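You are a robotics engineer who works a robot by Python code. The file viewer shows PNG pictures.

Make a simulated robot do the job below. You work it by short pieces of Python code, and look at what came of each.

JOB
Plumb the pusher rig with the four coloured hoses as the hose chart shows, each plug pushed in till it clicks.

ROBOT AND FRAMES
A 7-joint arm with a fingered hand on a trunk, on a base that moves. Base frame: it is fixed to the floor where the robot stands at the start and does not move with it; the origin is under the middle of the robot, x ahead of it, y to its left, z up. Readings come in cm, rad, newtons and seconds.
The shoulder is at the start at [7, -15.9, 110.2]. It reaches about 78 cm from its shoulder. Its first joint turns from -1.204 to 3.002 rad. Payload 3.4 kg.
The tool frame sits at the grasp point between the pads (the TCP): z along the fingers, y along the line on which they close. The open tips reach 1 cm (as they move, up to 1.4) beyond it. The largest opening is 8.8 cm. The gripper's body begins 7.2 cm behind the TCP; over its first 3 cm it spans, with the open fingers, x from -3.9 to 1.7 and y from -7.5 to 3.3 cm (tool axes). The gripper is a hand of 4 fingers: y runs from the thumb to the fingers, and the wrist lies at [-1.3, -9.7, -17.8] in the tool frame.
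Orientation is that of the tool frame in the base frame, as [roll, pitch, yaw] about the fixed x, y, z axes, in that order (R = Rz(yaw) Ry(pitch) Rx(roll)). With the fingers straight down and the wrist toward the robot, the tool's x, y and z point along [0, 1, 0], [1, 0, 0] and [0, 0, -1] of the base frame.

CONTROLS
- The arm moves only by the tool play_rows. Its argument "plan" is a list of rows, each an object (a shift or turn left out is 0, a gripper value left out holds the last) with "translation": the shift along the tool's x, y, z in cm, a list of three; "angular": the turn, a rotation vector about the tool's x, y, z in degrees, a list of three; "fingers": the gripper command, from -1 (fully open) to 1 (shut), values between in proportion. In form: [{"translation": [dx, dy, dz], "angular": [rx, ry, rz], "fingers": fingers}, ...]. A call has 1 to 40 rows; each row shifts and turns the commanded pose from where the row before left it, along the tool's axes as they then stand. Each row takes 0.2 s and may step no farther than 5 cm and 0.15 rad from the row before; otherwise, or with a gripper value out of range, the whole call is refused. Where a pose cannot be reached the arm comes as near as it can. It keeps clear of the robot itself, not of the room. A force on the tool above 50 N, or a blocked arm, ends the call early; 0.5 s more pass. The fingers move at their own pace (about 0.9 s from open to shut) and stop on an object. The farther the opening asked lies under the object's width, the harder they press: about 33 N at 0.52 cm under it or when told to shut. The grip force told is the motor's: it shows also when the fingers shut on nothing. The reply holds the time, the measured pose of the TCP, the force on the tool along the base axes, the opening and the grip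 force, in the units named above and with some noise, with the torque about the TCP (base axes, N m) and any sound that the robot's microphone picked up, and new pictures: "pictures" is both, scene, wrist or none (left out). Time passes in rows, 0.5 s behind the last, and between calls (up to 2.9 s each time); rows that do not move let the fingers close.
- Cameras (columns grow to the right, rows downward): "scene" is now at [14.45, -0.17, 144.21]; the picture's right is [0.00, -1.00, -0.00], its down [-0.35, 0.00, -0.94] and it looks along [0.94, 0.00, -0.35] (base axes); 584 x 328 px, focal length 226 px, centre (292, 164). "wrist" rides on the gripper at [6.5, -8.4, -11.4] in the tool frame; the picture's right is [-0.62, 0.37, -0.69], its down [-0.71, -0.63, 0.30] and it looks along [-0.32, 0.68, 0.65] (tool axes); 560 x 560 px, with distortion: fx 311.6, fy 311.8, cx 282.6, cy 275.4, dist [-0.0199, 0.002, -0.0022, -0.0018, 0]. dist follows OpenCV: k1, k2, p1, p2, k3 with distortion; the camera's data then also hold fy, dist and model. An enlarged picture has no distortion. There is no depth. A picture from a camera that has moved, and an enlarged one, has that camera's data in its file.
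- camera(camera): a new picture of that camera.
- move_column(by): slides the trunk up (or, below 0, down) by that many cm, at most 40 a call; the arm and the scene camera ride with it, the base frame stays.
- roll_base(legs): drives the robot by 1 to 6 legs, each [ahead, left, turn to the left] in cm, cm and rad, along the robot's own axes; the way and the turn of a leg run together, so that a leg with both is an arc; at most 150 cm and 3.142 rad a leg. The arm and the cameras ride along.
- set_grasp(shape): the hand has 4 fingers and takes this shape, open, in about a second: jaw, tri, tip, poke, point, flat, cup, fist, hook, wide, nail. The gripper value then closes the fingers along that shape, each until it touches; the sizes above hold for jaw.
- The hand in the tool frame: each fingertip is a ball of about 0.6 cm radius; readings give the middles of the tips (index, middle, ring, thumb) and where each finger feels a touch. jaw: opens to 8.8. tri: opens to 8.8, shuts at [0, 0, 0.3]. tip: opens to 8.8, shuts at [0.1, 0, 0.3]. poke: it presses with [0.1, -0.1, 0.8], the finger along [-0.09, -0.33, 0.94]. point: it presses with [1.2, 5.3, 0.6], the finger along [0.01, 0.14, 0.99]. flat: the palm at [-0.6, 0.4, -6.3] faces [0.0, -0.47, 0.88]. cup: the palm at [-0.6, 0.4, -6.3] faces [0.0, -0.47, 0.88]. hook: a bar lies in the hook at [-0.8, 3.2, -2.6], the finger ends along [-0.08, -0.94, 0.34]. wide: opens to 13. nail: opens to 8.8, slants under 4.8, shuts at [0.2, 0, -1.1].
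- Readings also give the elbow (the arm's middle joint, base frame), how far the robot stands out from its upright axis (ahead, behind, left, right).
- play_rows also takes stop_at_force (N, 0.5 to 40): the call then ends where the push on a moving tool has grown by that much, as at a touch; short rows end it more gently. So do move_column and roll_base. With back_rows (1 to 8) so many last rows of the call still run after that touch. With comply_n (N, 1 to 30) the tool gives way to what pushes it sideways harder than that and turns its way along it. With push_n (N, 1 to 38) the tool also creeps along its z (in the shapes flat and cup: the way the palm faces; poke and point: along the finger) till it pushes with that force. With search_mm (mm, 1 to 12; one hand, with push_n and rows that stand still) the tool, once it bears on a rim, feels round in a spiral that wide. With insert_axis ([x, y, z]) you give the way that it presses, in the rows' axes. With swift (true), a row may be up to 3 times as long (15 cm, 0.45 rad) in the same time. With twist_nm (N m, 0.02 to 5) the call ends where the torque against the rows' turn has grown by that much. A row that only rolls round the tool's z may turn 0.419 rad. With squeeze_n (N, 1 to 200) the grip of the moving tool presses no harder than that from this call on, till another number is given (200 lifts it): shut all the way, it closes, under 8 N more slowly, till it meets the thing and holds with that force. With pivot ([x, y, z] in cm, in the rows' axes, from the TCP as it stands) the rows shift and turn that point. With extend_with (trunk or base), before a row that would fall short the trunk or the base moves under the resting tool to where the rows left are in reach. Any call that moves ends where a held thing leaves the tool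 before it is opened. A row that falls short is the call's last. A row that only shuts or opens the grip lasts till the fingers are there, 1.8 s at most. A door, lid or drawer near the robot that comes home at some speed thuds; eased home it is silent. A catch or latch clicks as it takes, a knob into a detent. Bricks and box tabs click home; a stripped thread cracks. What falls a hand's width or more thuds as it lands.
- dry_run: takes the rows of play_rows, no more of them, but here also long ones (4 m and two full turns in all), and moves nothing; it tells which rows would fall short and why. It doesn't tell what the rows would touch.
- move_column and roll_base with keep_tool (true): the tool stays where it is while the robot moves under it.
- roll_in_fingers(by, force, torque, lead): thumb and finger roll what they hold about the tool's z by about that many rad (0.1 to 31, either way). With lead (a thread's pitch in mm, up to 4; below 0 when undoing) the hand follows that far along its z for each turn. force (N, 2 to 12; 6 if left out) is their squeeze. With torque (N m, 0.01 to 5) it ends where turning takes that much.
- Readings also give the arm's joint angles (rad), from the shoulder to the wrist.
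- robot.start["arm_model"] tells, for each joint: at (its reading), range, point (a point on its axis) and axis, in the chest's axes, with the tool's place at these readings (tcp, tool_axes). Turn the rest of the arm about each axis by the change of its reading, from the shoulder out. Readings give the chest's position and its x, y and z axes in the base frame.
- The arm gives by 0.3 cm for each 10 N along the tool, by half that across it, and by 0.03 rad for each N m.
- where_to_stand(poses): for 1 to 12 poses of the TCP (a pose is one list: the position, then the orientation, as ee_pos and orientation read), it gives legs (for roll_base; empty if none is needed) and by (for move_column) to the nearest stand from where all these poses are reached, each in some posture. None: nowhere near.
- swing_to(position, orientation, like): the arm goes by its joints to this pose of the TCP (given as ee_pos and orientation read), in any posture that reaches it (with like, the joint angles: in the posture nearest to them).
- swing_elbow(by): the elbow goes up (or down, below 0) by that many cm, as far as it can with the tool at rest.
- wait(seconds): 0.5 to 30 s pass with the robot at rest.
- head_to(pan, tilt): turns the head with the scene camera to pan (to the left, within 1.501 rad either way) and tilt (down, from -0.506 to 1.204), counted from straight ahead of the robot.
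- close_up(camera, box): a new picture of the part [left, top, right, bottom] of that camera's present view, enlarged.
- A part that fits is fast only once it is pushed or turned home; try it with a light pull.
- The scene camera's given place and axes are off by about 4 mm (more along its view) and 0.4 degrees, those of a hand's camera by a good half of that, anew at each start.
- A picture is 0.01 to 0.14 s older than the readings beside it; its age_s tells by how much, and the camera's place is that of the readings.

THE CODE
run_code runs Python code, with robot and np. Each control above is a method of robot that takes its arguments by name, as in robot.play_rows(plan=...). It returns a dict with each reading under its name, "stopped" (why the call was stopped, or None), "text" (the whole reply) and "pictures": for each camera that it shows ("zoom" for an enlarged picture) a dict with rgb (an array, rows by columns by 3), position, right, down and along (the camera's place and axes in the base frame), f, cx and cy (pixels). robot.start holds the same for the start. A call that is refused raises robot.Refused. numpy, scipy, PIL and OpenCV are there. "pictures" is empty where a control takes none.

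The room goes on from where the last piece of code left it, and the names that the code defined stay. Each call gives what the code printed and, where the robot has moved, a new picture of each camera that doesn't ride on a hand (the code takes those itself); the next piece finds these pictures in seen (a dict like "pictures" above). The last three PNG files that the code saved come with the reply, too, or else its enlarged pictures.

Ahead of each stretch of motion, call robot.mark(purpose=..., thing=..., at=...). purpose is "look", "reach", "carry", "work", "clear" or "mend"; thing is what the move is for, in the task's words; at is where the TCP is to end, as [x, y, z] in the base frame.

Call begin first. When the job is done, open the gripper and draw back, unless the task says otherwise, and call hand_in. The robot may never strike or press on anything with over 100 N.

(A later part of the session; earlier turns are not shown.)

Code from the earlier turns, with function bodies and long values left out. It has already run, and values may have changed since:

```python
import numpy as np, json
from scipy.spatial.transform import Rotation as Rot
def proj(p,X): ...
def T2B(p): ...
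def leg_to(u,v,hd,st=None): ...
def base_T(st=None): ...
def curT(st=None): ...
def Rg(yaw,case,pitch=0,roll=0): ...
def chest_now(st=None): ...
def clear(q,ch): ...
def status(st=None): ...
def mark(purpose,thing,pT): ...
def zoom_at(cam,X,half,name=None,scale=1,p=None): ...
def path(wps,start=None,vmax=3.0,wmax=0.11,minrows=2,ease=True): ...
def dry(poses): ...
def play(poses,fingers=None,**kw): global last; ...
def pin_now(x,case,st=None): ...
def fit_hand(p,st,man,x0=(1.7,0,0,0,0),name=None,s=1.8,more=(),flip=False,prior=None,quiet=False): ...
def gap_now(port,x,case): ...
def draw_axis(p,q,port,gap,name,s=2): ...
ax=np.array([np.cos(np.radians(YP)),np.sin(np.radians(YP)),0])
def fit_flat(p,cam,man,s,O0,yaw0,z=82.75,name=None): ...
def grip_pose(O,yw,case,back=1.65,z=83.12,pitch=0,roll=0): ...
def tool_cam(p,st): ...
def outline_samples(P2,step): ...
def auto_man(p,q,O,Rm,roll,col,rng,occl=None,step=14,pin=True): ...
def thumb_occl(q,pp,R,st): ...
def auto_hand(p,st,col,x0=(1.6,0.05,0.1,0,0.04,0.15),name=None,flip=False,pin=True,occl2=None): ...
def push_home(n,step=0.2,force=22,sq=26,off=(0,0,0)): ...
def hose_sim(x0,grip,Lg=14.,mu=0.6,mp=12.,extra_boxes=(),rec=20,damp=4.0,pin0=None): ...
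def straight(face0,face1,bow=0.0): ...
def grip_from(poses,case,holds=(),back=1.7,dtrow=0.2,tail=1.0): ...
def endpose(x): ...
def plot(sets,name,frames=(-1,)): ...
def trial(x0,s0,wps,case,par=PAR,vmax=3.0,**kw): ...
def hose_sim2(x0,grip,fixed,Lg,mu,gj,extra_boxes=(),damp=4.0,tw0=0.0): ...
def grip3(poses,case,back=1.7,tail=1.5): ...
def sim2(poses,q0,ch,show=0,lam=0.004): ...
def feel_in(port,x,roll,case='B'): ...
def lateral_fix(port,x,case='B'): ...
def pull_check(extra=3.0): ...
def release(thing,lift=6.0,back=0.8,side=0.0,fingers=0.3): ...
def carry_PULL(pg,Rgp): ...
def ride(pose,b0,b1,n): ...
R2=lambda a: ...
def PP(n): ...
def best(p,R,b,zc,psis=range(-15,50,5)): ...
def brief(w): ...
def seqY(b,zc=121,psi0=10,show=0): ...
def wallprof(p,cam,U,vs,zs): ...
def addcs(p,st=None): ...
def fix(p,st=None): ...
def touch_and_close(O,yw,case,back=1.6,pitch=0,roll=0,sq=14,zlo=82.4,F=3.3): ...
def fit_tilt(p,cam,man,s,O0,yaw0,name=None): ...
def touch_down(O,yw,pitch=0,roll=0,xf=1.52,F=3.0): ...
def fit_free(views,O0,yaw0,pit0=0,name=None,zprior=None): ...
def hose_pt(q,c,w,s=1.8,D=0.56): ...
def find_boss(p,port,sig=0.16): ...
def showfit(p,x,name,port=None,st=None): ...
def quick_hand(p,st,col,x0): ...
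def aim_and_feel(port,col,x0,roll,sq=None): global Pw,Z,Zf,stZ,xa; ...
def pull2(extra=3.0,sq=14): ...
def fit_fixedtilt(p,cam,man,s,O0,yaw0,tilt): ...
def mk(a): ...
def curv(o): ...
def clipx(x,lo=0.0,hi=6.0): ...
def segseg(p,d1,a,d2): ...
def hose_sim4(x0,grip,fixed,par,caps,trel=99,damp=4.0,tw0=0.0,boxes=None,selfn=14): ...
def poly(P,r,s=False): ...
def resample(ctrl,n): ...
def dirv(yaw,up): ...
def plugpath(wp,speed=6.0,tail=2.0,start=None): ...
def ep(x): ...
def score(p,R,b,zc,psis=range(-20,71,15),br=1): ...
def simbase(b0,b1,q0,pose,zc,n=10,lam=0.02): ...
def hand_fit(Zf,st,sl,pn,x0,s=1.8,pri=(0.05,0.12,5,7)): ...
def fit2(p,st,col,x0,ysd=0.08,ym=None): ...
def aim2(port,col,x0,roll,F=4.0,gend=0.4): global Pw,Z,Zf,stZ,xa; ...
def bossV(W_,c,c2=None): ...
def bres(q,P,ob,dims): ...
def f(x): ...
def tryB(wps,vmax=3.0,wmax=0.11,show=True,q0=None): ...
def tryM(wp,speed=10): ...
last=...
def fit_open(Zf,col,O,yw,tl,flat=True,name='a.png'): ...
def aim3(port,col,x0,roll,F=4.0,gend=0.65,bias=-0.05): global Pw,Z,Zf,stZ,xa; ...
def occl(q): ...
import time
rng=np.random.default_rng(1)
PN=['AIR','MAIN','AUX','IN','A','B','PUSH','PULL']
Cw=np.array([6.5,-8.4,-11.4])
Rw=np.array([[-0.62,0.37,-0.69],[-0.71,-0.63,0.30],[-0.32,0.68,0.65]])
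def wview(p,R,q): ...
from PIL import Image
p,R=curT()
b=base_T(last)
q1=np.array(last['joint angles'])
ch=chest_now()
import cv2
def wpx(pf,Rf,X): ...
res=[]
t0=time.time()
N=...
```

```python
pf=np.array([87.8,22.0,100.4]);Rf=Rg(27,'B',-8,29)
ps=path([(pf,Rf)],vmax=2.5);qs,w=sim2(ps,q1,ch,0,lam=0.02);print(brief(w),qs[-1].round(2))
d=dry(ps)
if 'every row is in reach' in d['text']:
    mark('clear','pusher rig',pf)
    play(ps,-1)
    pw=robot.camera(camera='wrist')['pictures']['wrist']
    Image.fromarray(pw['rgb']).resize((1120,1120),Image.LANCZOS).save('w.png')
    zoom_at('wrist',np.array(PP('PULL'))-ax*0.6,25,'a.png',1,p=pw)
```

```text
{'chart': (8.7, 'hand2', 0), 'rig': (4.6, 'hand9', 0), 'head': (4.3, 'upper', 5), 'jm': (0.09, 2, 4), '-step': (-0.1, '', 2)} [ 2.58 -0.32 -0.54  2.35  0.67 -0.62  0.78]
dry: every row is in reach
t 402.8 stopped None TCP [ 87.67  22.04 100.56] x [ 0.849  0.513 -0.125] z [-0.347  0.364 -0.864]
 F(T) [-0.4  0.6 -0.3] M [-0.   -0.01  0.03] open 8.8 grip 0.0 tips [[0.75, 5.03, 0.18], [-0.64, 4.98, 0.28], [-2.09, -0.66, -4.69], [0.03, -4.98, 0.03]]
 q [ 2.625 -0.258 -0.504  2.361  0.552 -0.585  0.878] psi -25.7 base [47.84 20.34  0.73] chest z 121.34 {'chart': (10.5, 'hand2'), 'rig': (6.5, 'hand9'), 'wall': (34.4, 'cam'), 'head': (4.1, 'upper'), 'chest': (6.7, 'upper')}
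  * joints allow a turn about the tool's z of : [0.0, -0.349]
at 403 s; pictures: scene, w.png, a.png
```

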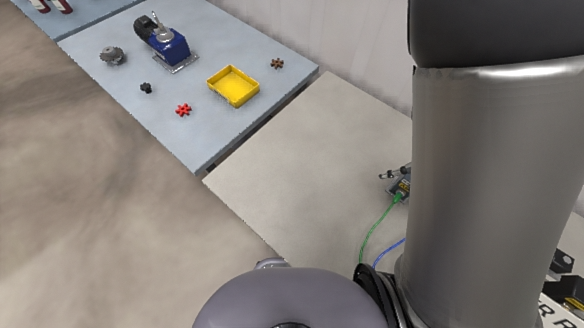

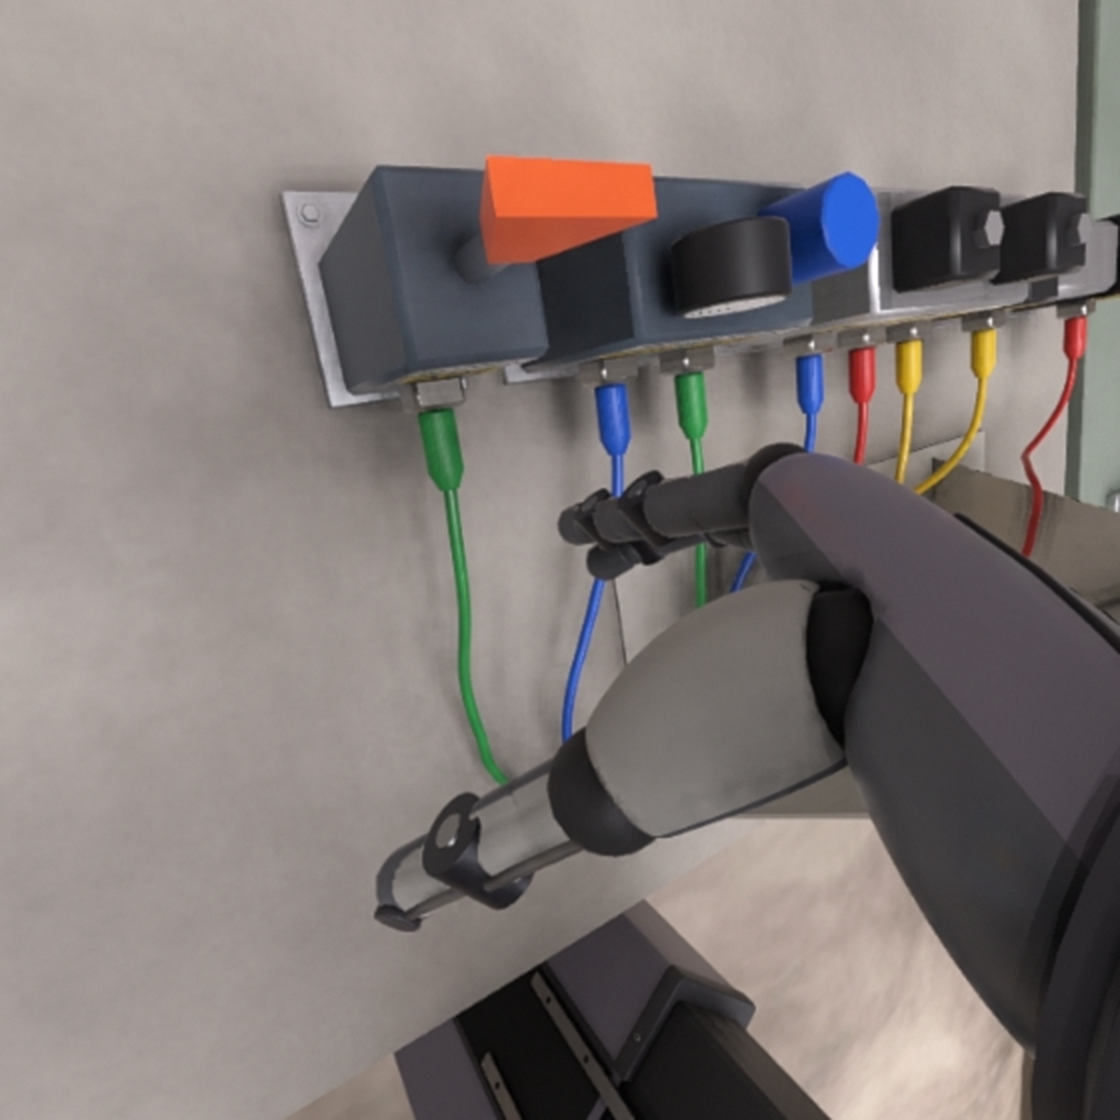

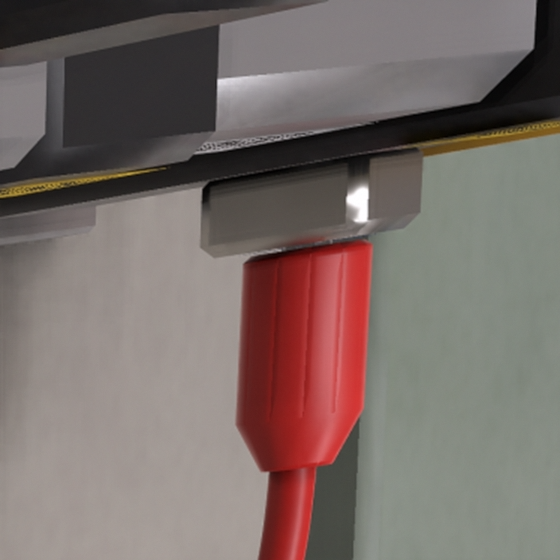

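```python
tiles=[];p,R=curT();c=p+R@Cw;print(c)
for n in PN:
    X=np.array(PP(n))-ax*0.3;d=X-c;v=Rw@(R.T@d);half=np.clip(311.6*1.5/v[2]*(np.linalg.norm(d)/v[2])**0.5,8,30)
    z=zoom_at('wrist',X,half,None,1,p=pw)
    tiles.append(np.array(Image.fromarray(z['rgb']).resize((400,400),Image.LANCZOS)))
Image.fromarray(np.vstack([np.hstack(tiles[:4]),np.hstack(tiles[4:])])).save('t.png')
```

```text
[ 93.79886455  27.74517346 113.69617245]
at 403 s; pictures: t.png
```

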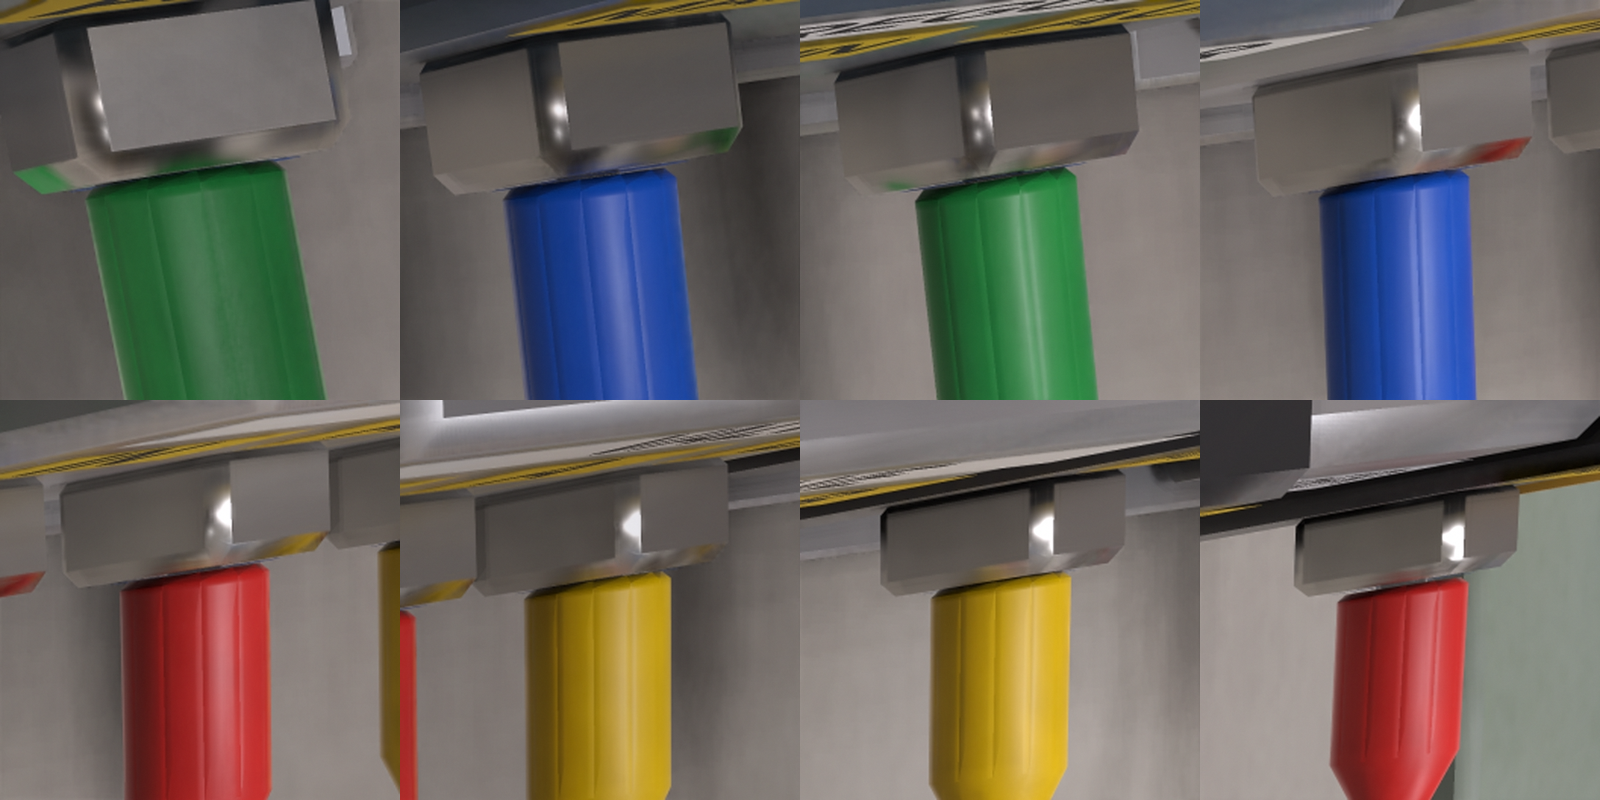

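```python
for n,f in (('PULL','a.png'),('A','b.png')):
    X=np.array(PP(n));z=zoom_at('wrist',X,8,None,1,p=pw)
    a=proj(z,T2B(X));b_=proj(z,T2B(X-ax*0.1));print(n,'px per mm along the pin',np.linalg.norm(a-b_),z['rgb'].shape)
    Image.fromarray(z['rgb']).resize((1120,1120),Image.LANCZOS).save(f)
```

```text
PULL px per mm along the pin 9.187286609474844 (560, 560, 3)
A px per mm along the pin 12.11644261032542 (560, 560, 3)
at 403 s; pictures: a.png, b.png
```

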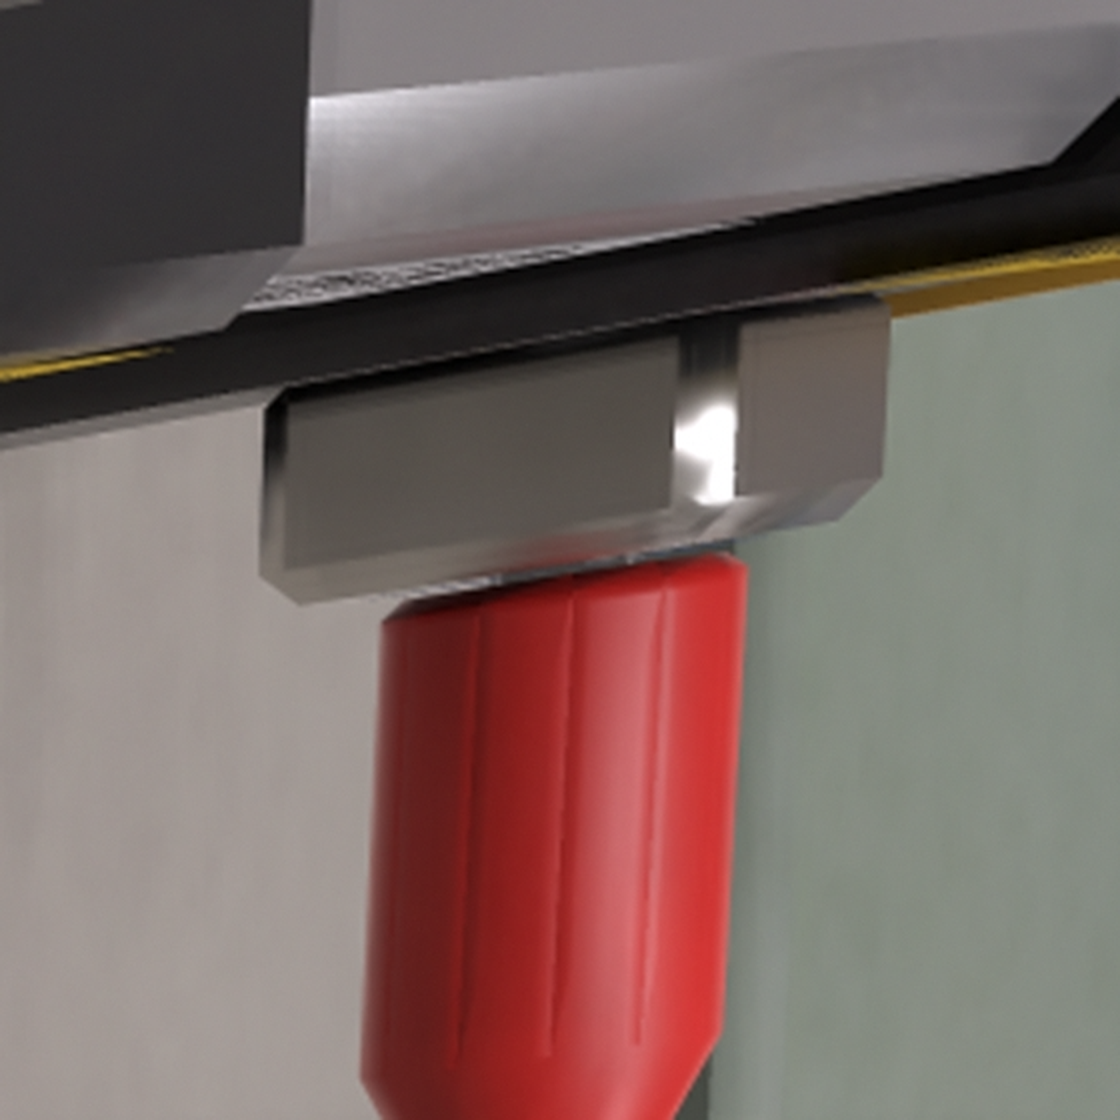

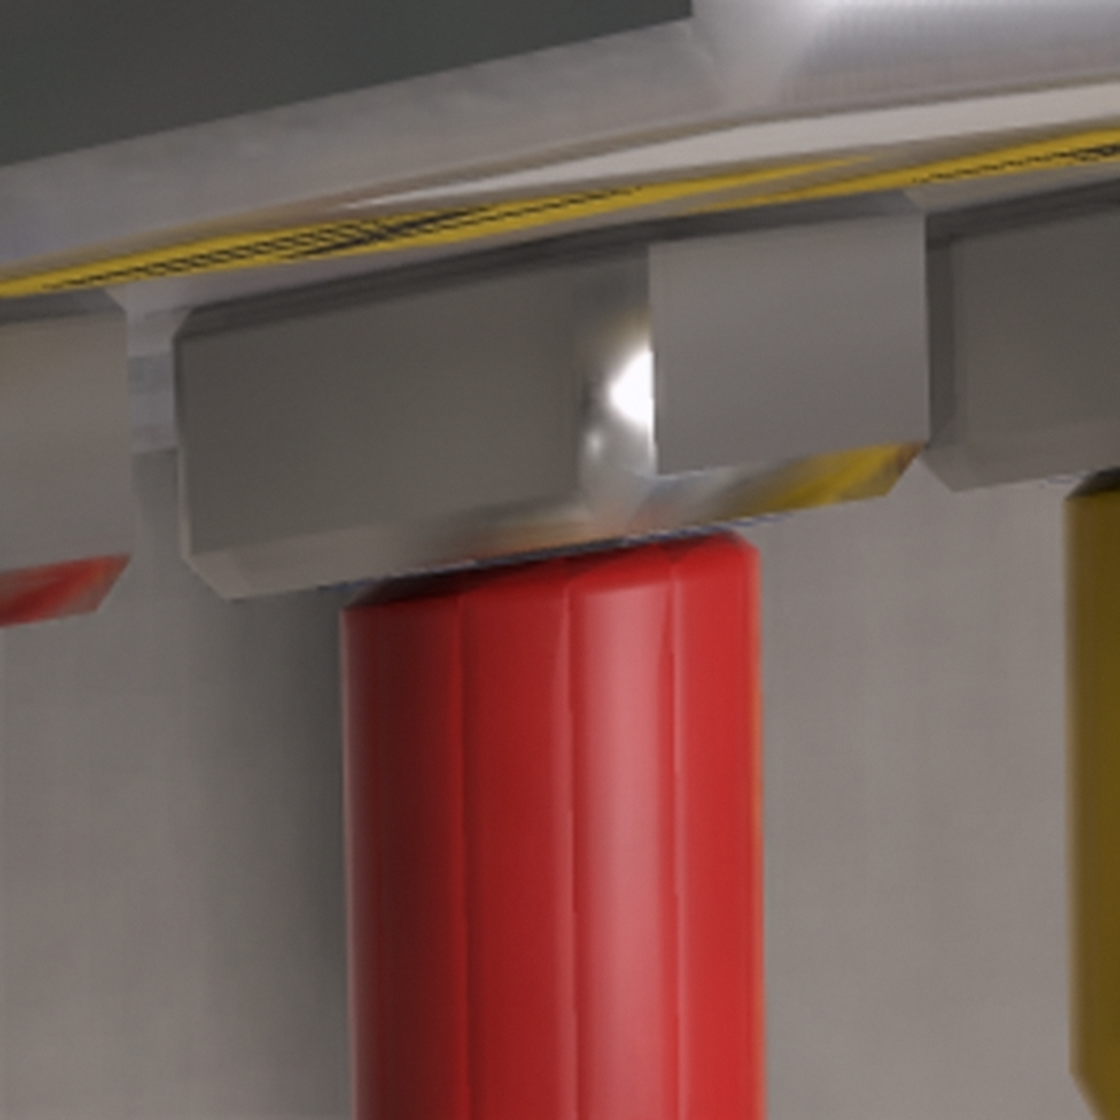

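```python
b=base_T(last);p,R=curT();leg=leg_to(b[0]-12,b[1]+6,b[2]);print(leg)
mark('clear','pusher rig',p+np.array([-12,6,0]))
last=robot.roll_base(legs=[leg]);status()
pw=robot.camera(camera='wrist')['pictures']['wrist']
Image.fromarray(pw['rgb']).resize((1120,1120),Image.LANCZOS).save('w.png')
```

```text
[-4.998338794438023, 12.450566625500059, 0.0]
t 404.3 stopped None TCP [ 75.69  28.   100.42] x [ 0.85   0.511 -0.126] z [-0.347  0.365 -0.864]
 F(T) [-0.2 -0.8 -0.2] M [0.02 0.01 0.  ] open 8.8 grip 0.1 tips [[0.75, 5.03, 0.18], [-0.64, 4.98, 0.28], [-2.09, -0.66, -4.69], [0.03, -4.98, 0.03]]
 q [ 2.625 -0.258 -0.504  2.361  0.552 -0.585  0.878] psi -25.7 base [35.82 26.23  0.72] chest z 121.23 {'chart': (14.1, 'hand2'), 'rig': (17.3, 'hand9'), 'wall': (46.2, 'cam'), 'head': (4.1, 'upper'), 'chest': (6.7, 'upper')}
at 404 s; pictures: scene, w.png
```

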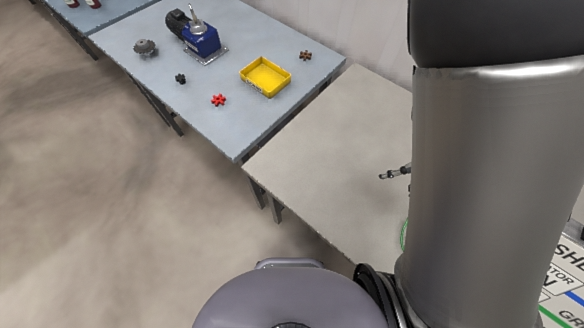

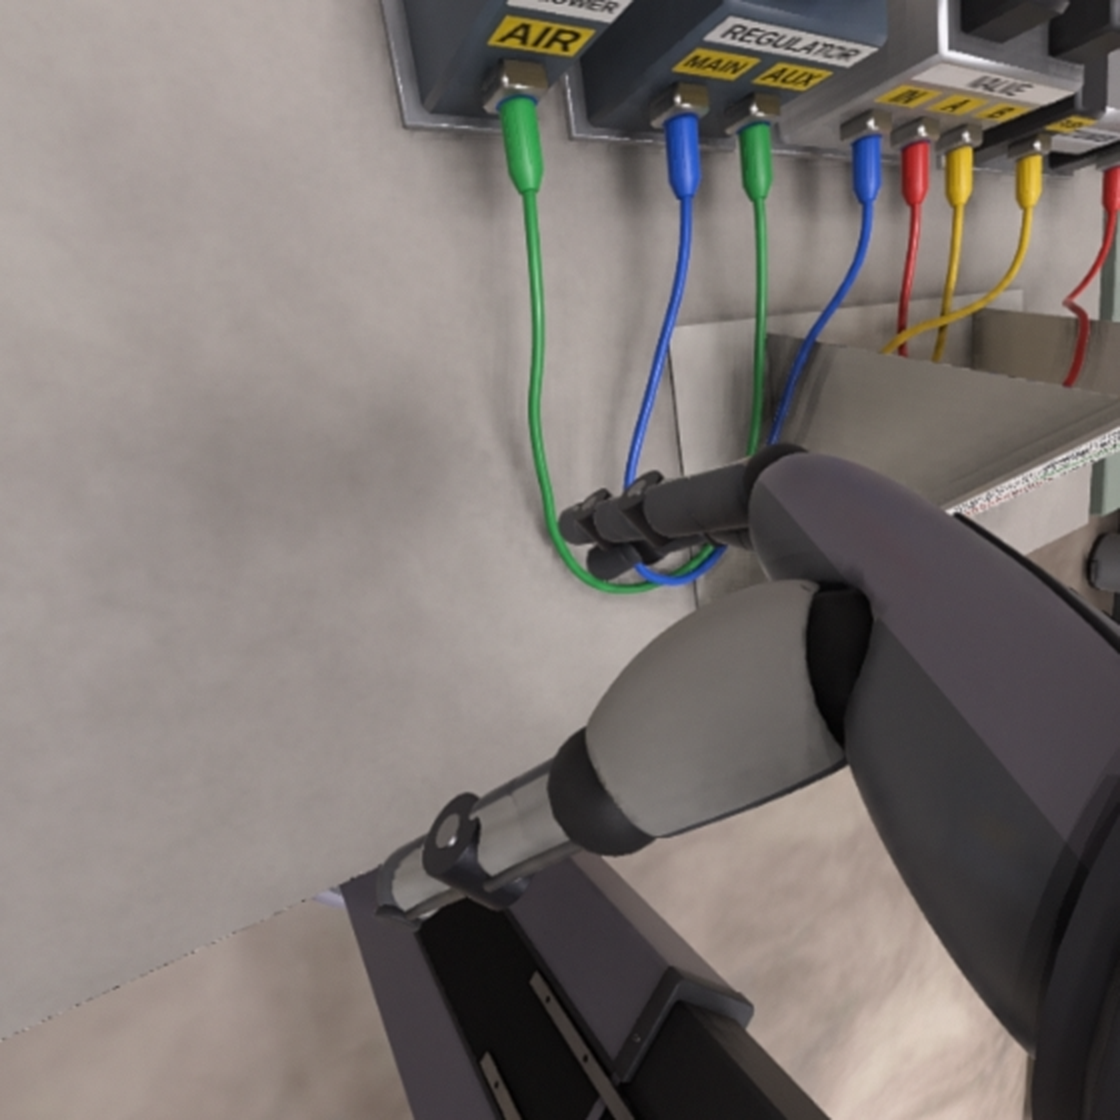

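Request:
hand_in()

```text
Handed in.
```

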